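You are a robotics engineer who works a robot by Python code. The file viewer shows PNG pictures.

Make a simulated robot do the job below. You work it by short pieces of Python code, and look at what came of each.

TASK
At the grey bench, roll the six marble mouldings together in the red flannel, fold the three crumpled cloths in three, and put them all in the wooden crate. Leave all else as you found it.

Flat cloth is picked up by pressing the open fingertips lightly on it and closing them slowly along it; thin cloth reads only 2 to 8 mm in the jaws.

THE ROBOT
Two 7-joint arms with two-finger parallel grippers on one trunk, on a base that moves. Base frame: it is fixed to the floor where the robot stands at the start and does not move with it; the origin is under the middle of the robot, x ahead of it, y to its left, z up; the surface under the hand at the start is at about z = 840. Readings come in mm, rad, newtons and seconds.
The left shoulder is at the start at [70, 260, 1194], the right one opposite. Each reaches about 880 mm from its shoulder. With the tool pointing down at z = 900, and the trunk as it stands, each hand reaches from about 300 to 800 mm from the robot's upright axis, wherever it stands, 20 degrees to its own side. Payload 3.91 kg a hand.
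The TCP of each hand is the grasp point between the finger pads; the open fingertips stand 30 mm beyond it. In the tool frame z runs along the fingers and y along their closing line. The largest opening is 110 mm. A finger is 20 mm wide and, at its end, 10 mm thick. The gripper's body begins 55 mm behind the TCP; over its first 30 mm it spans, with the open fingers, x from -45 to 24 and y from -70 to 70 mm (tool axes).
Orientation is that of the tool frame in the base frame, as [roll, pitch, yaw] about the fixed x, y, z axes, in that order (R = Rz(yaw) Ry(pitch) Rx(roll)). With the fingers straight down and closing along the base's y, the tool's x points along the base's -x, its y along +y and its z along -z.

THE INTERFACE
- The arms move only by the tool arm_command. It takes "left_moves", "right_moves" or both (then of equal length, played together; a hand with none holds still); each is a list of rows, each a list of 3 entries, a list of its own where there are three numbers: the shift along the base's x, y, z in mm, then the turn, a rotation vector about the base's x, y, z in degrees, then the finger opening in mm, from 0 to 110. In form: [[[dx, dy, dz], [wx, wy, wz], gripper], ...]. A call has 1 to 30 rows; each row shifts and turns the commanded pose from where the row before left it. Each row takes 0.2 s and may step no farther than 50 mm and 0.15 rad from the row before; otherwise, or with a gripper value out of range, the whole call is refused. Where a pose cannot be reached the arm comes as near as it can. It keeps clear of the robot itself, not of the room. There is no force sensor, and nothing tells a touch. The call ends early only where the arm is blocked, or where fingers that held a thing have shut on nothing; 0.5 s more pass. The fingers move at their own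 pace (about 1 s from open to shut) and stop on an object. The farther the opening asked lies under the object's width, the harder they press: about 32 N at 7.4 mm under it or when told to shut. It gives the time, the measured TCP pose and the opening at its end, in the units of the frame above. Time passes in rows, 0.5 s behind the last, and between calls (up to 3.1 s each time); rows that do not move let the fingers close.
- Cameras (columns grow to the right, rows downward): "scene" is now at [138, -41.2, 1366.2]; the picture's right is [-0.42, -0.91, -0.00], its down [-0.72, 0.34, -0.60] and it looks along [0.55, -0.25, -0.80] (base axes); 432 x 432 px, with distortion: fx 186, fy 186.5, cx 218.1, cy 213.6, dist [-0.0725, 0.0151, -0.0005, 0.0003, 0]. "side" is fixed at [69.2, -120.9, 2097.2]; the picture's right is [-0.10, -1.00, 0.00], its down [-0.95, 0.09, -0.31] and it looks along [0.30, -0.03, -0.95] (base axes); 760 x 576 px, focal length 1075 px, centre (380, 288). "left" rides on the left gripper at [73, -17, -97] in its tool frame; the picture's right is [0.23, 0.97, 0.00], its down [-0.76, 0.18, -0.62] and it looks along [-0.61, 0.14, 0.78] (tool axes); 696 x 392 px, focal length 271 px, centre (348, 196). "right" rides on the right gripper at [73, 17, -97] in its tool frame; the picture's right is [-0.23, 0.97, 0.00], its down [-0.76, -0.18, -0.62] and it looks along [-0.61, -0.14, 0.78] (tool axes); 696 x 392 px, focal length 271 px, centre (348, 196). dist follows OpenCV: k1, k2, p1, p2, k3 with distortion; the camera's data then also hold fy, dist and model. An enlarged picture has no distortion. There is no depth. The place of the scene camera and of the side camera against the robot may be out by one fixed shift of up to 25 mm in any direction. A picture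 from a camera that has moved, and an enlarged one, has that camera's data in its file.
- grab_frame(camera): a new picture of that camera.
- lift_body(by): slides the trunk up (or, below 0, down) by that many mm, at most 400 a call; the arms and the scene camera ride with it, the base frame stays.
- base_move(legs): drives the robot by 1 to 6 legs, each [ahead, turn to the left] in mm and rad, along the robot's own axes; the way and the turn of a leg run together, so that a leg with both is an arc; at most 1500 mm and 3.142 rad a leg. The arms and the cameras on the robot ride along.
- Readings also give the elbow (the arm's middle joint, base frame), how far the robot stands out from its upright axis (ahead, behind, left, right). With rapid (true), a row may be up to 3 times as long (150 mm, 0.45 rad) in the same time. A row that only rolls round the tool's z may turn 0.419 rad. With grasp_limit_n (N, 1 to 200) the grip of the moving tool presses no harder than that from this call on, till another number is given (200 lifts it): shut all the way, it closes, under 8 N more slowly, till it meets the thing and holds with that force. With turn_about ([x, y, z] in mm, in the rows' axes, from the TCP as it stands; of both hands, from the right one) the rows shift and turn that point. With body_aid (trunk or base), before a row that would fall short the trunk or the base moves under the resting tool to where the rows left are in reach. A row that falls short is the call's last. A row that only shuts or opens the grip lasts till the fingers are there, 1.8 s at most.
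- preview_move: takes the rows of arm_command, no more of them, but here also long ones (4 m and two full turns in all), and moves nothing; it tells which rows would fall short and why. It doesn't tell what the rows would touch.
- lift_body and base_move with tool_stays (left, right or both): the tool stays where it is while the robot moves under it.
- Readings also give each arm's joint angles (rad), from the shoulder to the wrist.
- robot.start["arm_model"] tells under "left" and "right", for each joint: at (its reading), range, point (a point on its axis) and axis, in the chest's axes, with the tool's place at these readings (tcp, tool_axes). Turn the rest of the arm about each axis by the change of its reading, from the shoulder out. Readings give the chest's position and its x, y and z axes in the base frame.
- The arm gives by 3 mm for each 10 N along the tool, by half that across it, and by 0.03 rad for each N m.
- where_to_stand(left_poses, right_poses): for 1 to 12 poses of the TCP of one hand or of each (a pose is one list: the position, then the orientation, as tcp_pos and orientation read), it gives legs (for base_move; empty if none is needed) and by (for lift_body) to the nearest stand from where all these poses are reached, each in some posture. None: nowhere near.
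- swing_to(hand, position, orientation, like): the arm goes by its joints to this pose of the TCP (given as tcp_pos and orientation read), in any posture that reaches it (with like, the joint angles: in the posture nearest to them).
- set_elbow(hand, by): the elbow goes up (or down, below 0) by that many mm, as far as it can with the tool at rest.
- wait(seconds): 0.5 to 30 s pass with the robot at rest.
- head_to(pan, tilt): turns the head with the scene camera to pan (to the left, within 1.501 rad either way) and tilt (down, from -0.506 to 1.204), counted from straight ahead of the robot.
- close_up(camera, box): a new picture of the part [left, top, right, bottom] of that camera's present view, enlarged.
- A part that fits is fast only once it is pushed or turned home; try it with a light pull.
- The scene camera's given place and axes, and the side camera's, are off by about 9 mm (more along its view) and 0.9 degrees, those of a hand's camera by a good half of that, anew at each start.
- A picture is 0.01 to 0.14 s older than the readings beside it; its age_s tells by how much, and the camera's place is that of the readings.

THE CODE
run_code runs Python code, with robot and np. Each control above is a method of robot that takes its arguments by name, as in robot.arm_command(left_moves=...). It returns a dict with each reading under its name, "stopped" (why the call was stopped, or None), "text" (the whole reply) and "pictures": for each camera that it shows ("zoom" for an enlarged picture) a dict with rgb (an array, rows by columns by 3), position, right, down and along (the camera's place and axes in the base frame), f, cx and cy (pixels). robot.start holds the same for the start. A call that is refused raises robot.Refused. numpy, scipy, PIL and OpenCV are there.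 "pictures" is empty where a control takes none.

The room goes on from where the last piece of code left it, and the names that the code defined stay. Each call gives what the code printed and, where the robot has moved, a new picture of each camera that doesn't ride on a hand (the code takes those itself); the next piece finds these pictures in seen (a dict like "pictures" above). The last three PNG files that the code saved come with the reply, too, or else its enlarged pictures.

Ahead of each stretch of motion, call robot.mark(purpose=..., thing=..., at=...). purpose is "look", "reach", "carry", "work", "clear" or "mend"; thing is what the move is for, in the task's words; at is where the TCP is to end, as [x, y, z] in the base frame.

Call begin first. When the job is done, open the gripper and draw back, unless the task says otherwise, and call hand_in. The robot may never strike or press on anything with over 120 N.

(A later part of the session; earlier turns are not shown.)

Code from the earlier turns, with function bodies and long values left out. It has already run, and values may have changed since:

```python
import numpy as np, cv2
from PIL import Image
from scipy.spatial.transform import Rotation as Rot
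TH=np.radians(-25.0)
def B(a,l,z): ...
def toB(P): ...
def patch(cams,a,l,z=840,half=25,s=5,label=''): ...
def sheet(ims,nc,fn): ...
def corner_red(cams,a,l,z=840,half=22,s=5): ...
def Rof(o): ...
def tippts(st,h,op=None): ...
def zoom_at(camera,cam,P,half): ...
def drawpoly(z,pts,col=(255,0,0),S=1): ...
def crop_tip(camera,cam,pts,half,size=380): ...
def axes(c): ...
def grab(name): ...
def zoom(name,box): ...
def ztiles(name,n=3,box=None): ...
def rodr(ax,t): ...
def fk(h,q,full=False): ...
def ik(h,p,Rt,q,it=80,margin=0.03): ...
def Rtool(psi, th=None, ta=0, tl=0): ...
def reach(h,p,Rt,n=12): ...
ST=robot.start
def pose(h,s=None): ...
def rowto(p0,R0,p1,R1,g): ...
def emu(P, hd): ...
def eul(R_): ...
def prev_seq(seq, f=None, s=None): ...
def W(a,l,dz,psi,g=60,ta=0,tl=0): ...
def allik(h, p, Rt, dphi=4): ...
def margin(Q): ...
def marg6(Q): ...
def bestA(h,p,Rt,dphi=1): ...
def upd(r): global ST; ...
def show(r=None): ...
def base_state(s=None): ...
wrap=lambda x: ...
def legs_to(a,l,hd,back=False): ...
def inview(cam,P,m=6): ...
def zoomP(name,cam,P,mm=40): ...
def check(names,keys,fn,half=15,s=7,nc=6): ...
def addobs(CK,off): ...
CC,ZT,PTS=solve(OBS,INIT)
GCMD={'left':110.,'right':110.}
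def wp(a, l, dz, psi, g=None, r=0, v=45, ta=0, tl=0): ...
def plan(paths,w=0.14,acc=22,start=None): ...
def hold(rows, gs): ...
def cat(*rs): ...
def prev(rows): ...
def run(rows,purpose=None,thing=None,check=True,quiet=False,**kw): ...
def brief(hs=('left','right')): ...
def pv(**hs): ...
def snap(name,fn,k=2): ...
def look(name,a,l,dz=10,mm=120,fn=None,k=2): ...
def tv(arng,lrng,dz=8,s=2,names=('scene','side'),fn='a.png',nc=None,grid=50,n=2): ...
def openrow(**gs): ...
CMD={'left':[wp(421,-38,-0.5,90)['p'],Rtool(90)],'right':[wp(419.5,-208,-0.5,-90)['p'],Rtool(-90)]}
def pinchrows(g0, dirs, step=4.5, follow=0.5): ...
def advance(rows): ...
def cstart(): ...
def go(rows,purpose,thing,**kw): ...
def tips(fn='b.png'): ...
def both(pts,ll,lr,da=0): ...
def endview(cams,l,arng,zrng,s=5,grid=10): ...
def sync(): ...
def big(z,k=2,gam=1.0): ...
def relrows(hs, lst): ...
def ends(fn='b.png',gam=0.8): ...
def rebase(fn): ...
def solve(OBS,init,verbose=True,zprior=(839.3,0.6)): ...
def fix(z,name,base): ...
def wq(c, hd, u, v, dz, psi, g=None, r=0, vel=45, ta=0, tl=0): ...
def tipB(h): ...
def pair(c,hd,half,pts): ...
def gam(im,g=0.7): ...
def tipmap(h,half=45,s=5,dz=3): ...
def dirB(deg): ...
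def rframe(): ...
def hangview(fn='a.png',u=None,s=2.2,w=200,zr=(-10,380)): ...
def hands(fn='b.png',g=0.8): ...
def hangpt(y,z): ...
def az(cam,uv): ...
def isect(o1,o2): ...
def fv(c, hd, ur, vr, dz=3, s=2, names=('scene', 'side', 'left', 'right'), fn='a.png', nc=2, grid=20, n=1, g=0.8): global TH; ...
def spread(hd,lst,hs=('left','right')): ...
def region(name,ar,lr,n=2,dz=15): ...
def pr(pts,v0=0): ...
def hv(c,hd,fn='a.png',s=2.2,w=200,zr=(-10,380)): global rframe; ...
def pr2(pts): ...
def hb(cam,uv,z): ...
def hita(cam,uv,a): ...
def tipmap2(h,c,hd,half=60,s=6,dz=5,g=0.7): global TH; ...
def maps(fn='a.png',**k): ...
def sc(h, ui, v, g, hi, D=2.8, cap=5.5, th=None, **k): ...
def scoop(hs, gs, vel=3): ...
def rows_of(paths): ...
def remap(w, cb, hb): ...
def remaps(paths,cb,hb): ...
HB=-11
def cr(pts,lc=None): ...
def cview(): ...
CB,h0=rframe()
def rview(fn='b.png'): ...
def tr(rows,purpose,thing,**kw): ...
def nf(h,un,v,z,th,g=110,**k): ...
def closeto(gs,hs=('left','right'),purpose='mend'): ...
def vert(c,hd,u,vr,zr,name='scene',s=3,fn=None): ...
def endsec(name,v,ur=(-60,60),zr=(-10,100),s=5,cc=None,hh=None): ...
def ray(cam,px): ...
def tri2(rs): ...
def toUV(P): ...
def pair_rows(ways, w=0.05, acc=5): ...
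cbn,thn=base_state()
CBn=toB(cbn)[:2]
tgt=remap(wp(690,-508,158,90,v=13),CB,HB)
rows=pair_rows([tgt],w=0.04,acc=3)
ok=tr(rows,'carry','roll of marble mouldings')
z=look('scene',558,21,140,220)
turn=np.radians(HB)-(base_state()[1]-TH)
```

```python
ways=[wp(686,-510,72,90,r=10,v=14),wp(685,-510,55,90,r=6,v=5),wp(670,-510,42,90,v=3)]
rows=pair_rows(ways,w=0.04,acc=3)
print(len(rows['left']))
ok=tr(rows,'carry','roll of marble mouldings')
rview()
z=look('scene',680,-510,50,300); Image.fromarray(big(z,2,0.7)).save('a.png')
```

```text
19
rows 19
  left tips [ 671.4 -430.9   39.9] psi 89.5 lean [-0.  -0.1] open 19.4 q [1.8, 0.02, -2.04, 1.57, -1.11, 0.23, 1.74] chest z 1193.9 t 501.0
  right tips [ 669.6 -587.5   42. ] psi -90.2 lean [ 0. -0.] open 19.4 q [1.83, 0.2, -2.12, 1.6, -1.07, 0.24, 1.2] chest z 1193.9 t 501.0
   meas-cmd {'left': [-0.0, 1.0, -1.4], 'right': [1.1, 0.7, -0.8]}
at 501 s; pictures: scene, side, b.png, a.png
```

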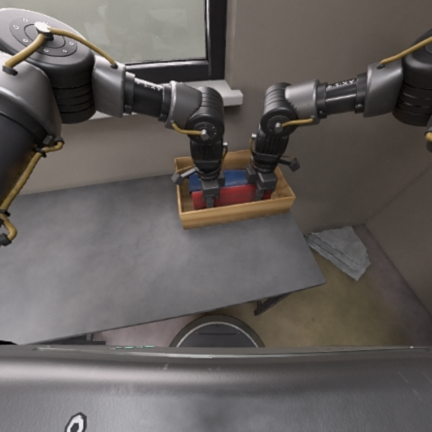

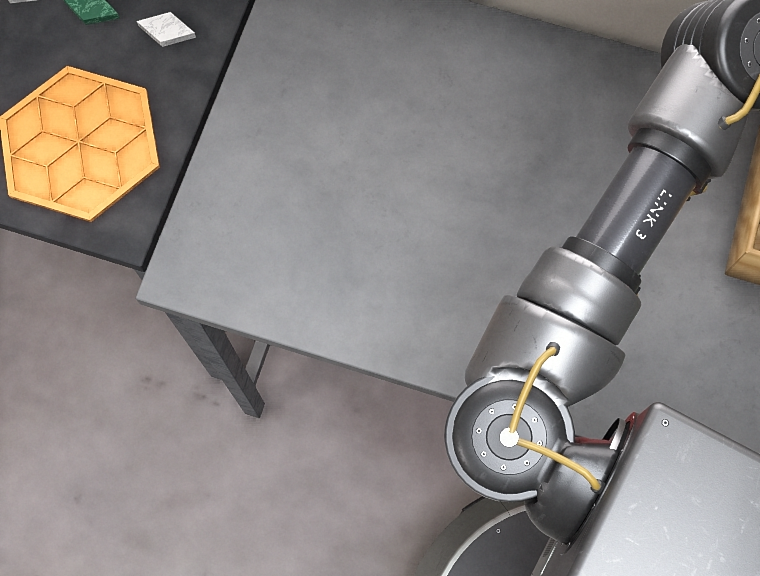

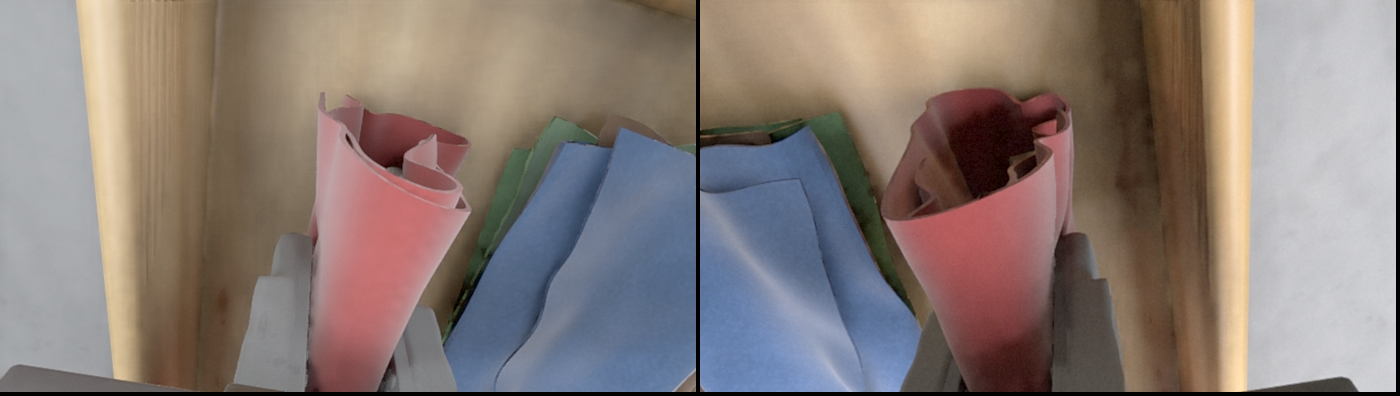

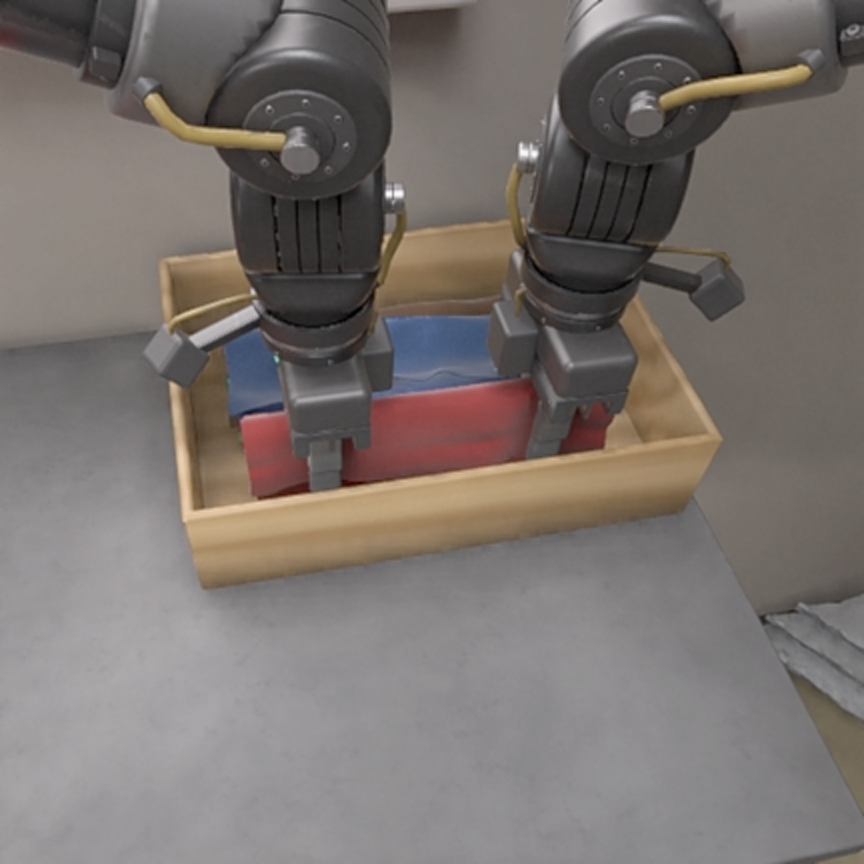

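```python
rows=pair_rows([wp(667,-510,32,90,v=2)],w=0.04,acc=3)
ok=tr(rows,'carry','roll of marble mouldings')
rview()
```

```text
rows 6
  left tips [ 668.2 -430.7   30. ] psi 89.5 lean [-0.  -0.1] open 19.4 q [1.78, 0.02, -2.04, 1.57, -1.1, 0.21, 1.74] chest z 1193.9 t 503.2
  right tips [ 666.6 -587.2   31.6] psi -90.1 lean [0.  0.1] open 19.4 q [1.81, 0.2, -2.12, 1.61, -1.06, 0.22, 1.2] chest z 1193.9 t 503.2
   meas-cmd {'left': [-0.3, 1.2, -1.3], 'right': [1.0, 0.9, -1.2]}
at 503 s; pictures: scene, side, b.png
```

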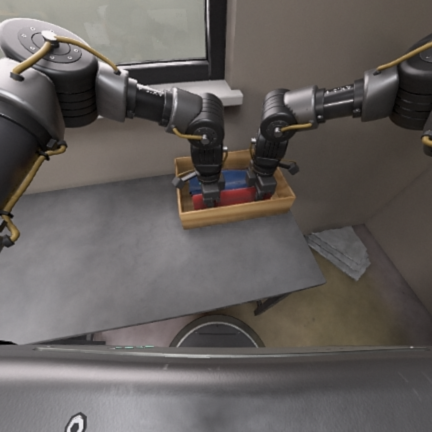

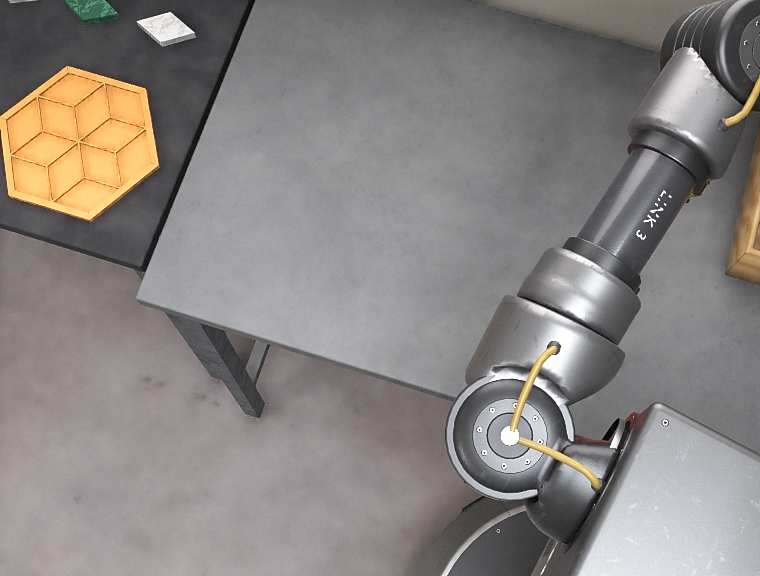

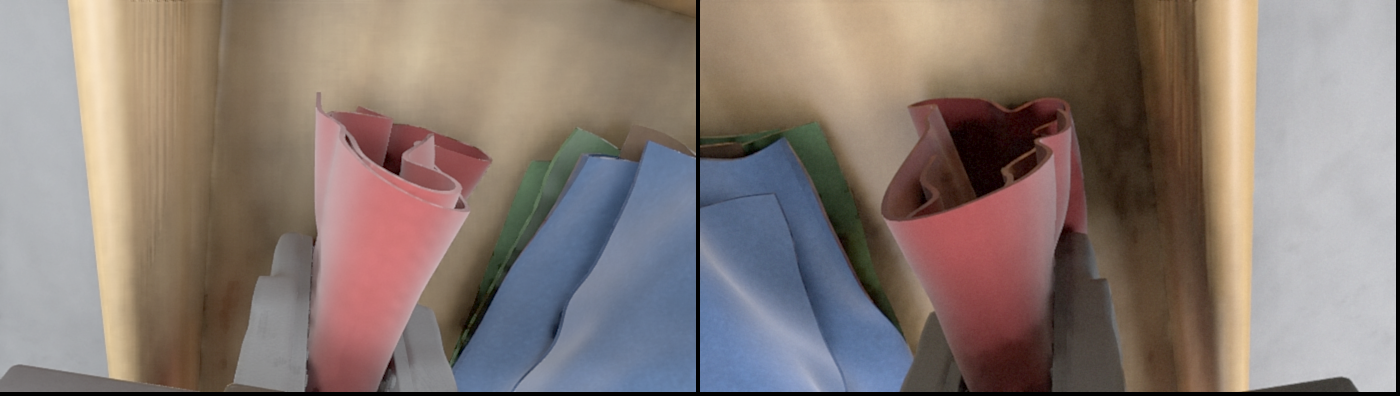

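```python
rows=pair_rows([wp(666,-510,26,90,v=1.5)],w=0.04,acc=3)
ok=tr(rows,'carry','roll of marble mouldings')
rview()
```

```text
rows 5
  left tips [ 666.8 -430.9   24.8] psi 89.5 lean [ 0.1 -0.1] open 19.4 q [1.77, 0.02, -2.04, 1.57, -1.1, 0.2, 1.74] chest z 1193.9 t 504.5
  right tips [ 665.3 -587.4   25.8] psi -90.1 lean [0.1 0.1] open 19.4 q [1.8, 0.2, -2.12, 1.61, -1.06, 0.21, 1.2] chest z 1193.9 t 504.5
   meas-cmd {'left': [-0.7, 1.0, -0.5], 'right': [0.7, 0.7, -1.0]}
at 505 s; pictures: scene, side, b.png
```

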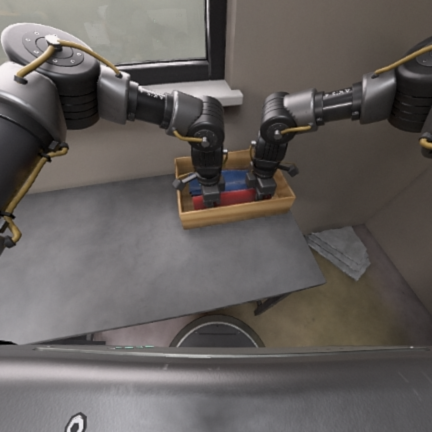

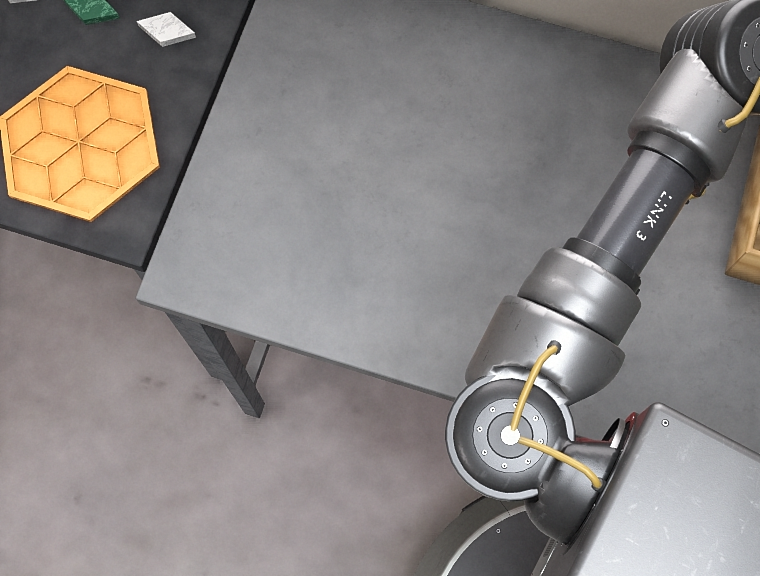

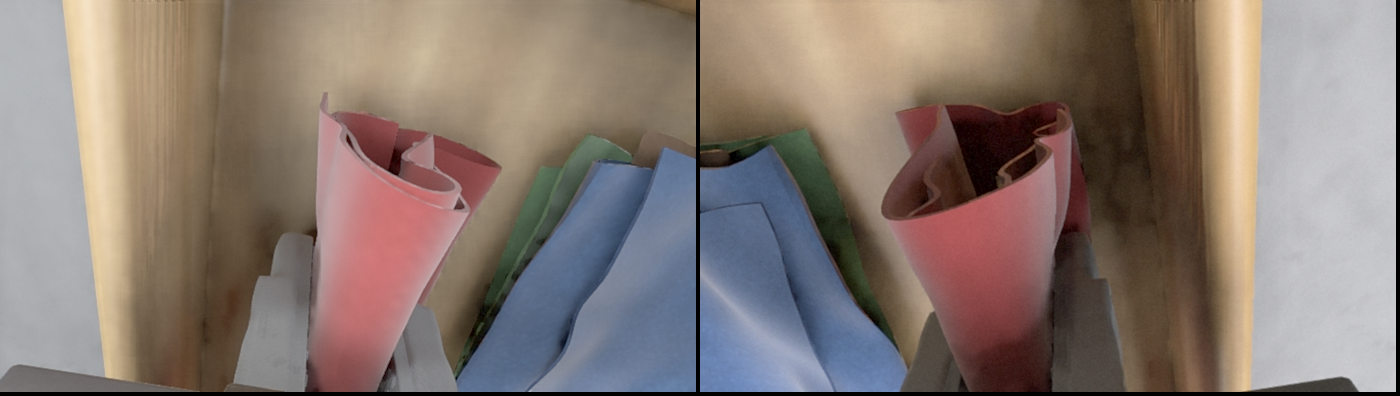

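```python
lst=[(0,0,13),(0,0,17),(0.5,0,20.5),(1.5,0.5,24),(1.5,0.5,27.5),(1.5,0.5,31),(2,0.5,34.5),(2,1,38),(2,1,42),(2,1,46)]
ok=tr(spread(0,lst),'clear','roll of marble mouldings',check=False)
print(ok); rview()
z=look('scene',680,-510,50,260); Image.fromarray(big(z,2,0.7)).save('a.png')
```

```text
rows 10
  left tips [ 679.5 -430.4   29.2] psi 89.7 lean [-0.1 -0.1] open 45.6 q [1.78, 0.02, -2.05, 1.52, -1.1, 0.23, 1.7] chest z 1193.8 t 506.9
  right tips [ 677.4 -587.1   30.8] psi -90.2 lean [0.2 0.1] open 45.9 q [1.8, 0.18, -2.12, 1.56, -1.06, 0.24, 1.17] chest z 1193.8 t 506.9
   meas-cmd {'left': [-1.0, 1.5, -1.1], 'right': [-0.2, 1.0, -1.0]}
True
at 507 s; pictures: scene, side, b.png, a.png
```

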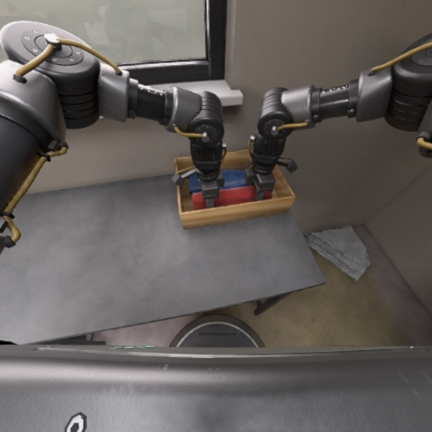

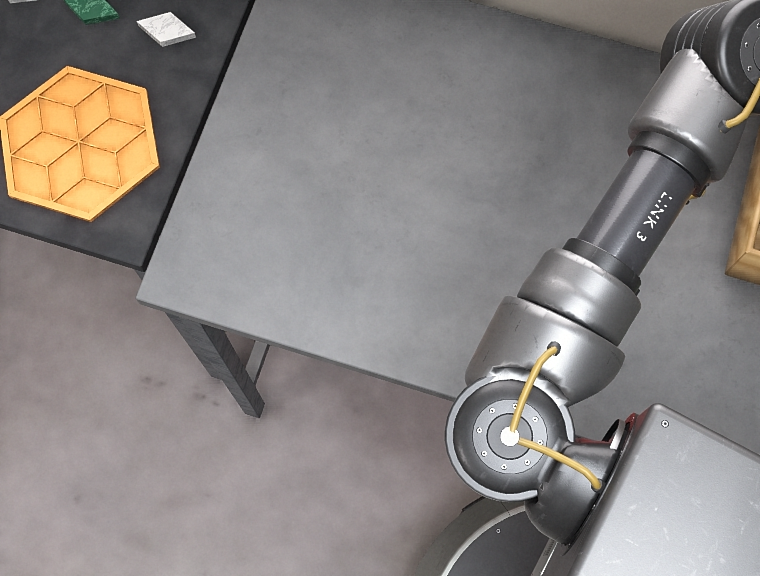

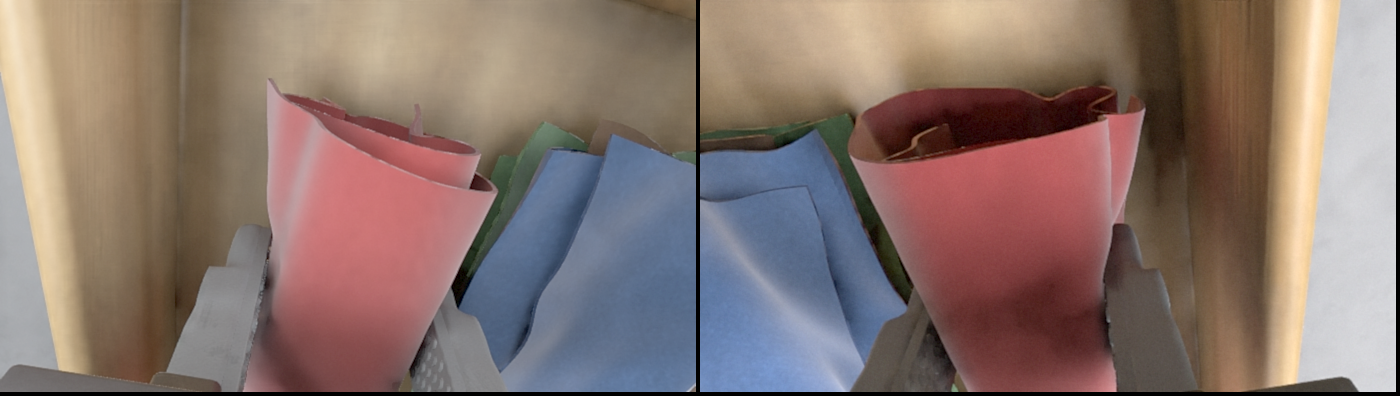

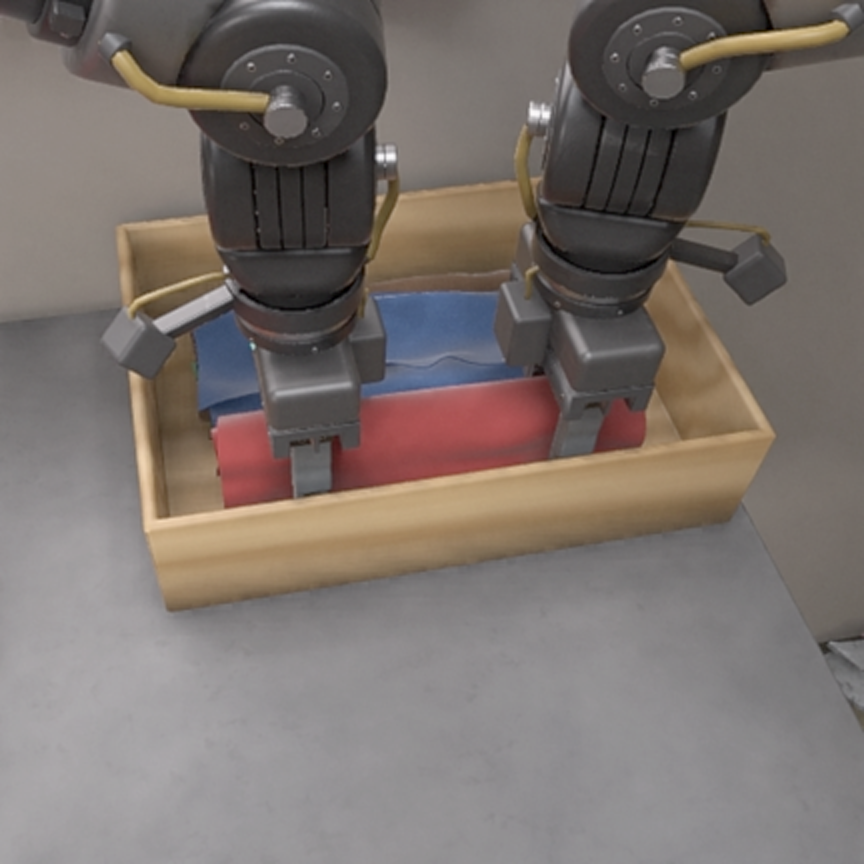

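```python
HALF=78.3; LC=-510
p=cr([(684,42,dict(g=56,r=6,v=5)),(688,75,dict(g=64,r=10,v=12)),(688,150,dict(g=70,v=30))])
ok=tr(p,'clear','roll of marble mouldings')
fv((0,0),0,(600,880),(-700,-330),names=('scene','left','right'),s=1.7,n=1,fn='a.png',nc=2,dz=25,g=0.65)
z1=zoom('left',[230,40,560,260]); z2=zoom('right',[140,40,470,260]); sheet([gam(z1['rgb'],0.6),gam(z2['rgb'],0.6)],2,'b.png')
z=look('scene',720,-510,40,280); Image.fromarray(big(z,2,0.7)).save('c.png')
```

```text
rows 9
  left tips [ 687.5 -430.3  149.4] psi 89.7 lean [ 0.  -0.1] open 69.7 q [1.99, 0.04, -1.96, 1.53, -1.22, 0.44, 1.68] chest z 1193.0 t 509.7
  right tips [ 687.7 -587.8  149.1] psi -90.2 lean [0.2 0.1] open 69.7 q [2.02, 0.19, -2.06, 1.54, -1.18, 0.45, 1.14] chest z 1193.0 t 509.7
   meas-cmd {'left': [-0.5, 1.4, -0.6], 'right': [-0.4, 0.4, -0.9]}
at 510 s; pictures: scene, side, a.png, b.png, c.png
```

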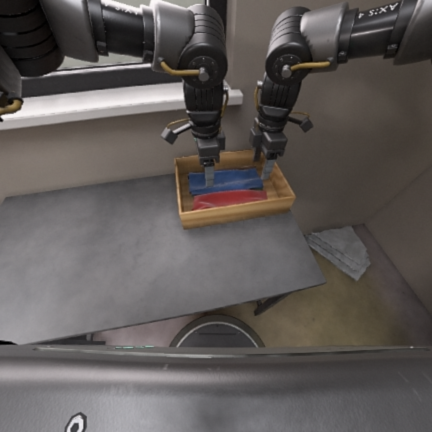

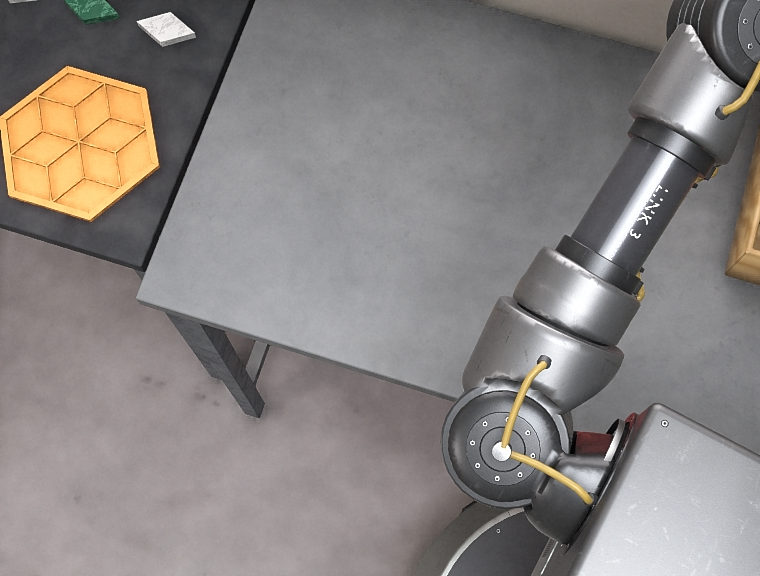

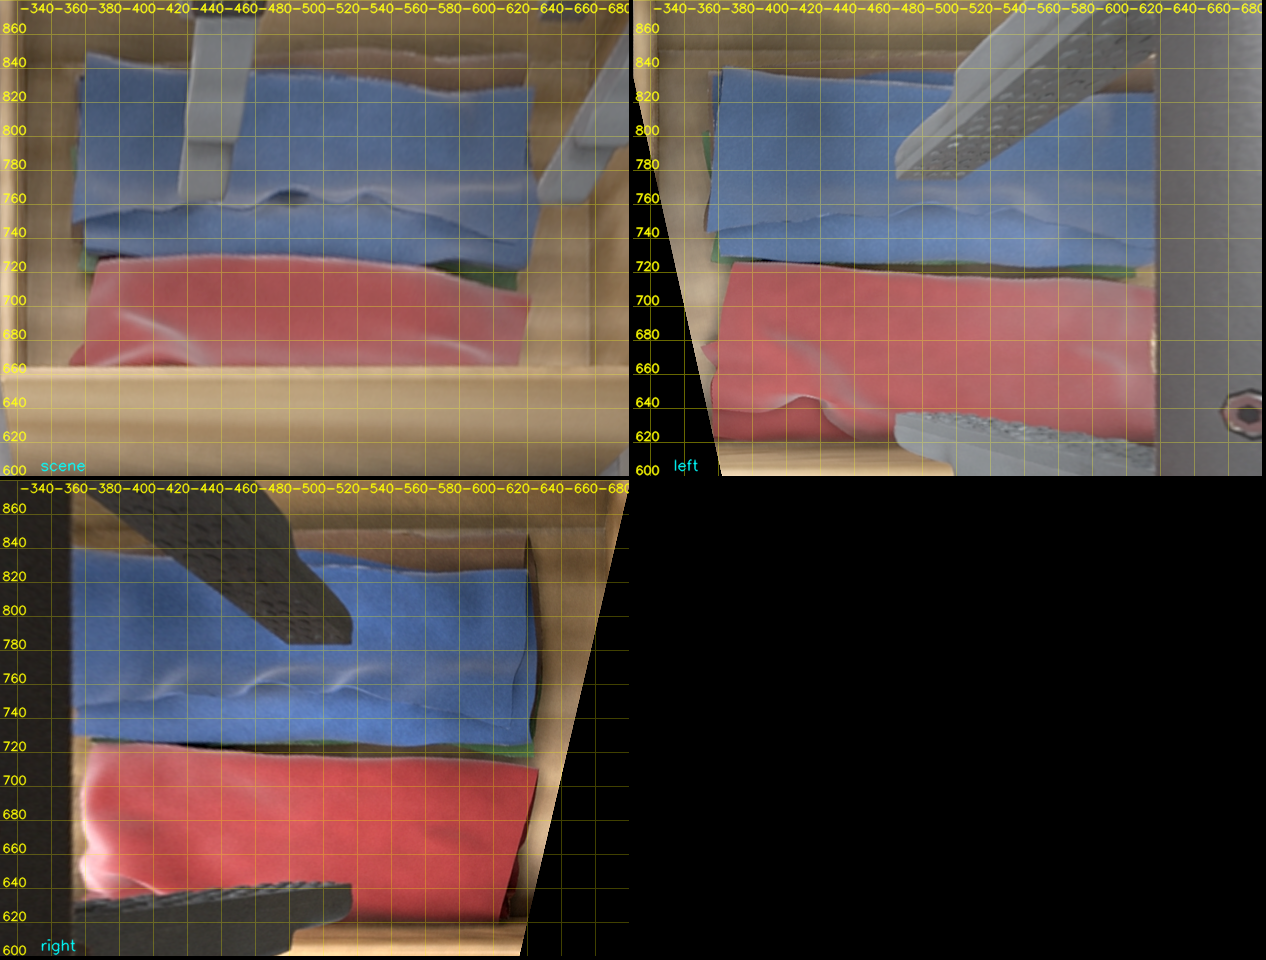

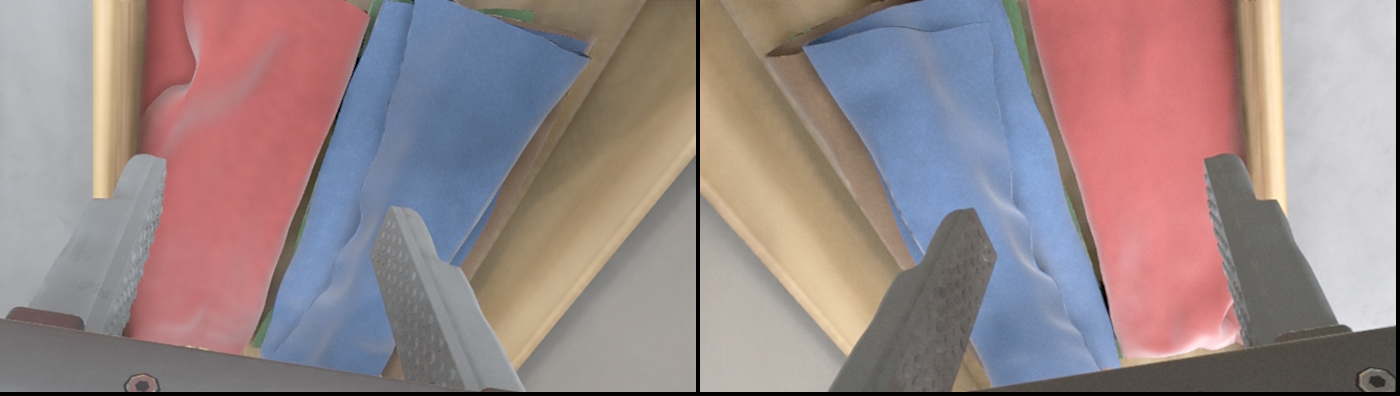

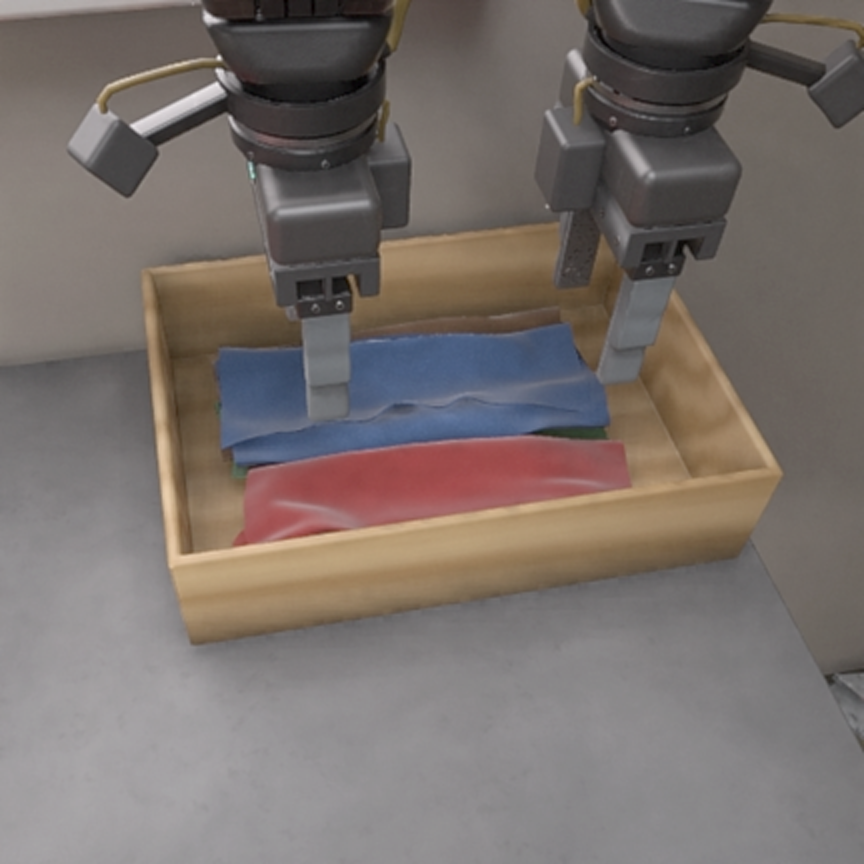

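```python
z1=zoom('left',[250,0,450,110]); z2=zoom('right',[250,0,450,110]); z3=zoom('left',[240,90,460,260]); z4=zoom('right',[240,90,460,260])
sheet([gam(z1['rgb'],0.6),gam(z2['rgb'],0.6),gam(z3['rgb'],0.6),gam(z4['rgb'],0.6)],2,'b.png')
hands('a.png')
```

```text
at 510 s; pictures: b.png, a.png
```

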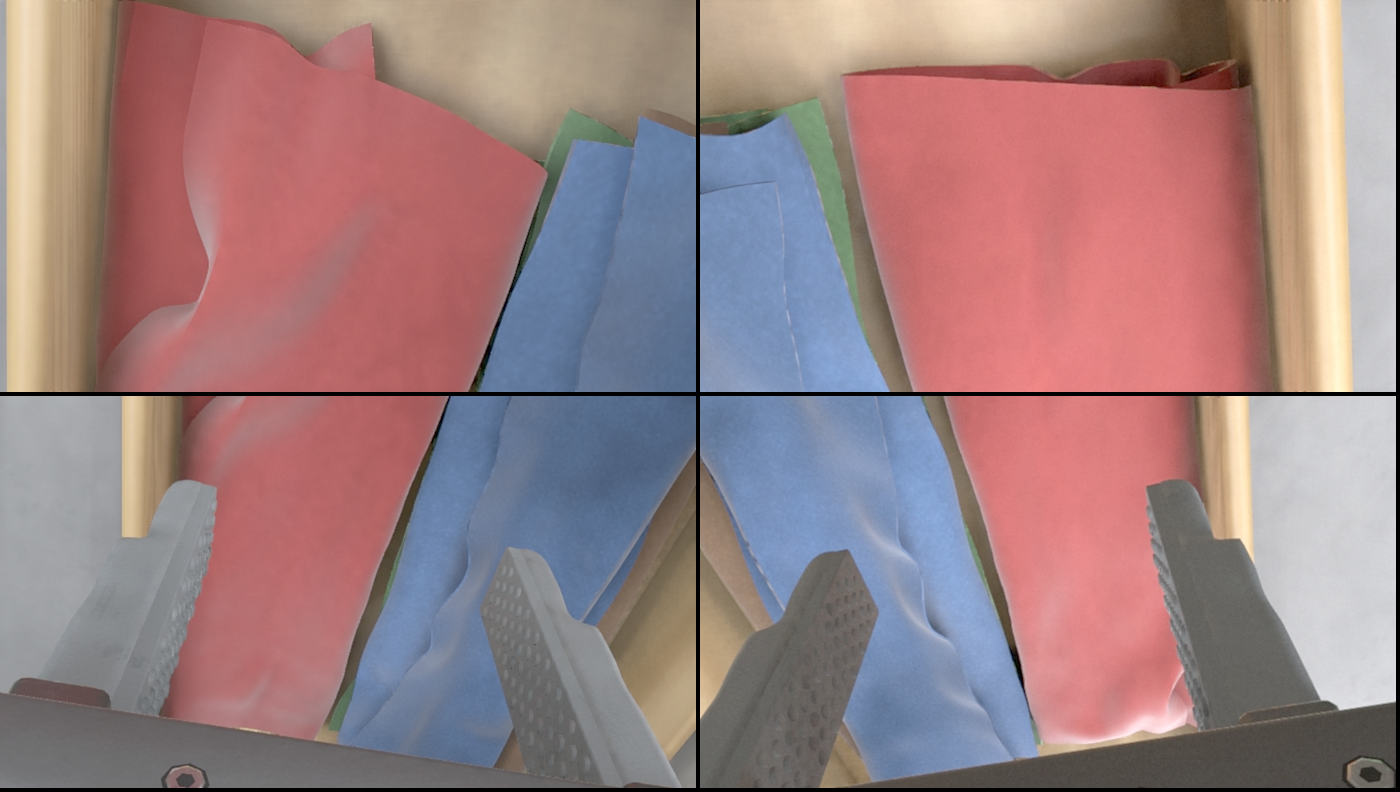

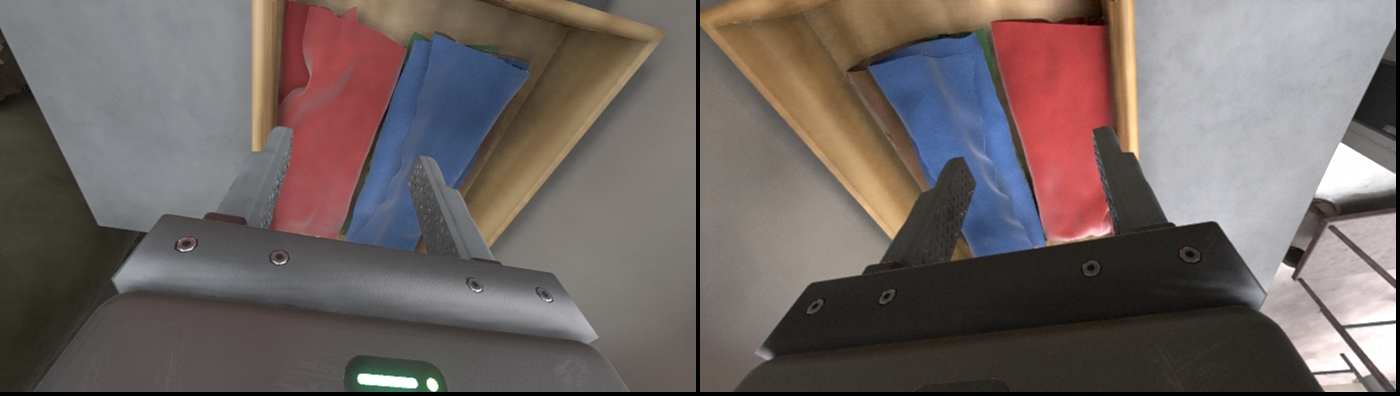

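```python
p={'left':[wp(570,-400,200,90,g=90,v=35)],'right':[wp(570,-620,200,-90,g=90,v=35)]}
ok=tr(p,'clear','wooden crate')
z=look('scene',740,-515,40,280); Image.fromarray(big(z,2,0.7)).save('c.png')
s0=robot.start['pictures']['side']['rgb']; s1=grab('side')['rgb']
sheet([s0,s1],2,'a.png'); hands('b.png')
```

```text
rows 6
  left tips [ 569.6 -398.5  198.5] psi 89.8 lean [ 0.1 -0.1] open 89.8 q [2.15, 0.13, -1.8, 2.03, -1.17, 0.44, 2.12] chest z 1193.6 t 511.4
  right tips [ 569.9 -620.   198.8] psi -90.2 lean [0.  0.2] open 90.1 q [2.18, 0.44, -1.95, 2.06, -1.22, 0.43, 1.4] chest z 1193.6 t 511.4
   meas-cmd {'left': [-0.5, 1.6, -1.5], 'right': [-0.1, -0.1, -1.2]}
at 511 s; pictures: scene, side, c.png, a.png, b.png
```

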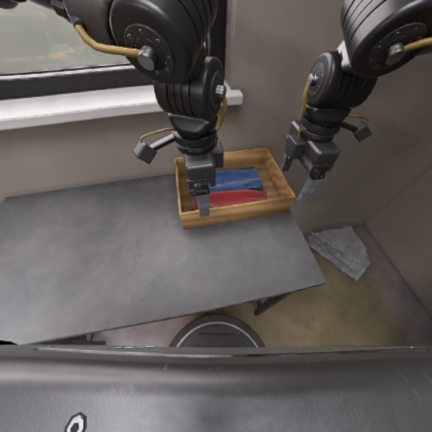

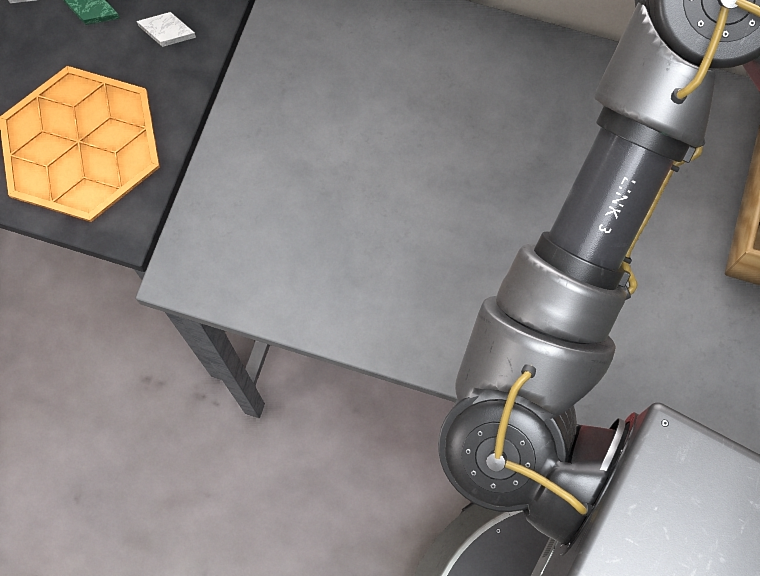

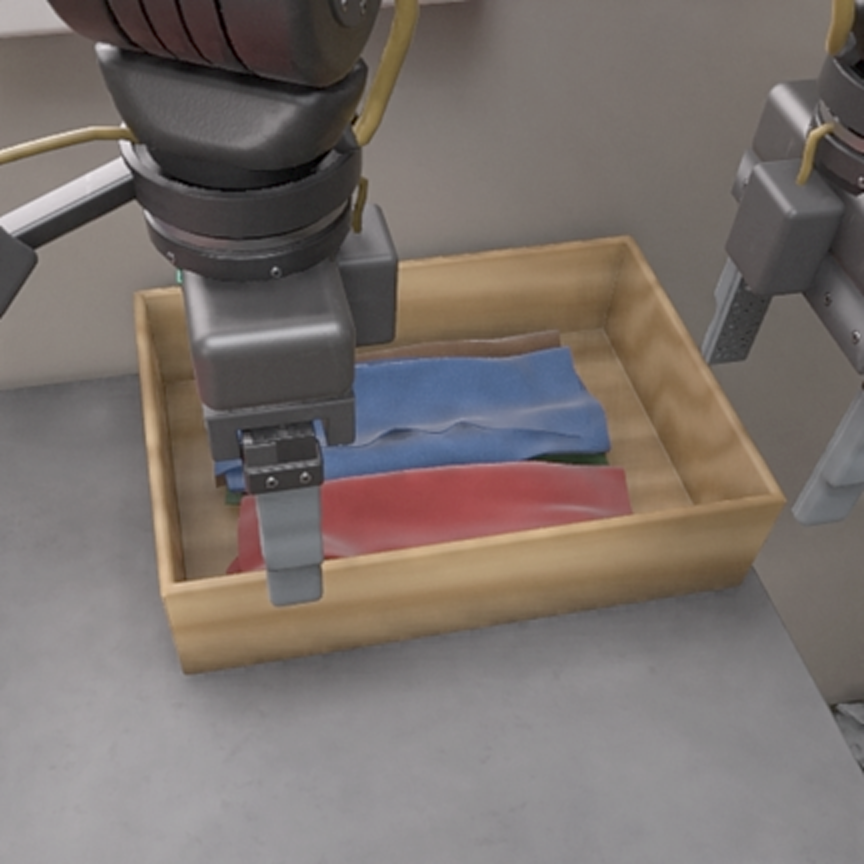

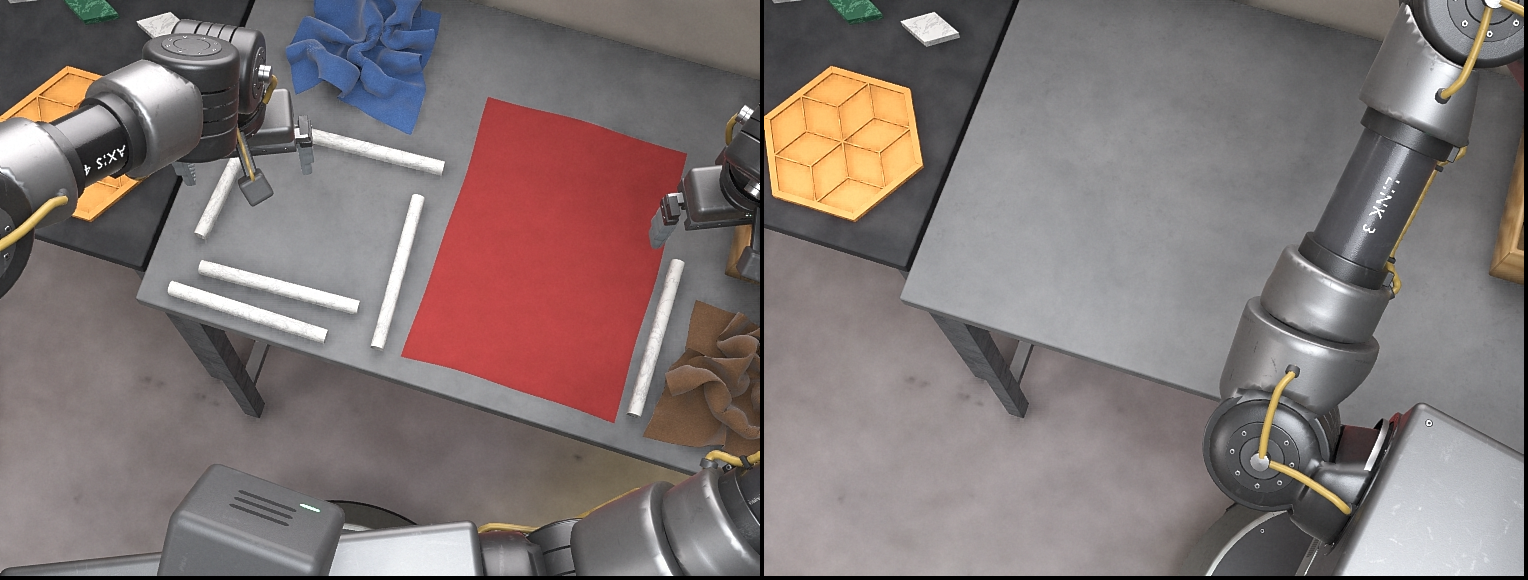

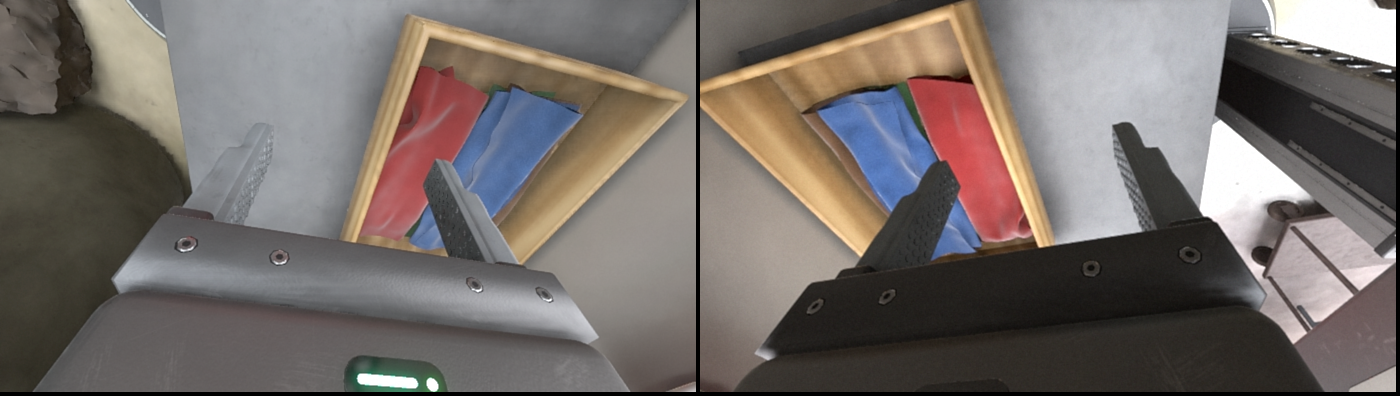

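Request:
hand_in()

```text
Handed in.
```

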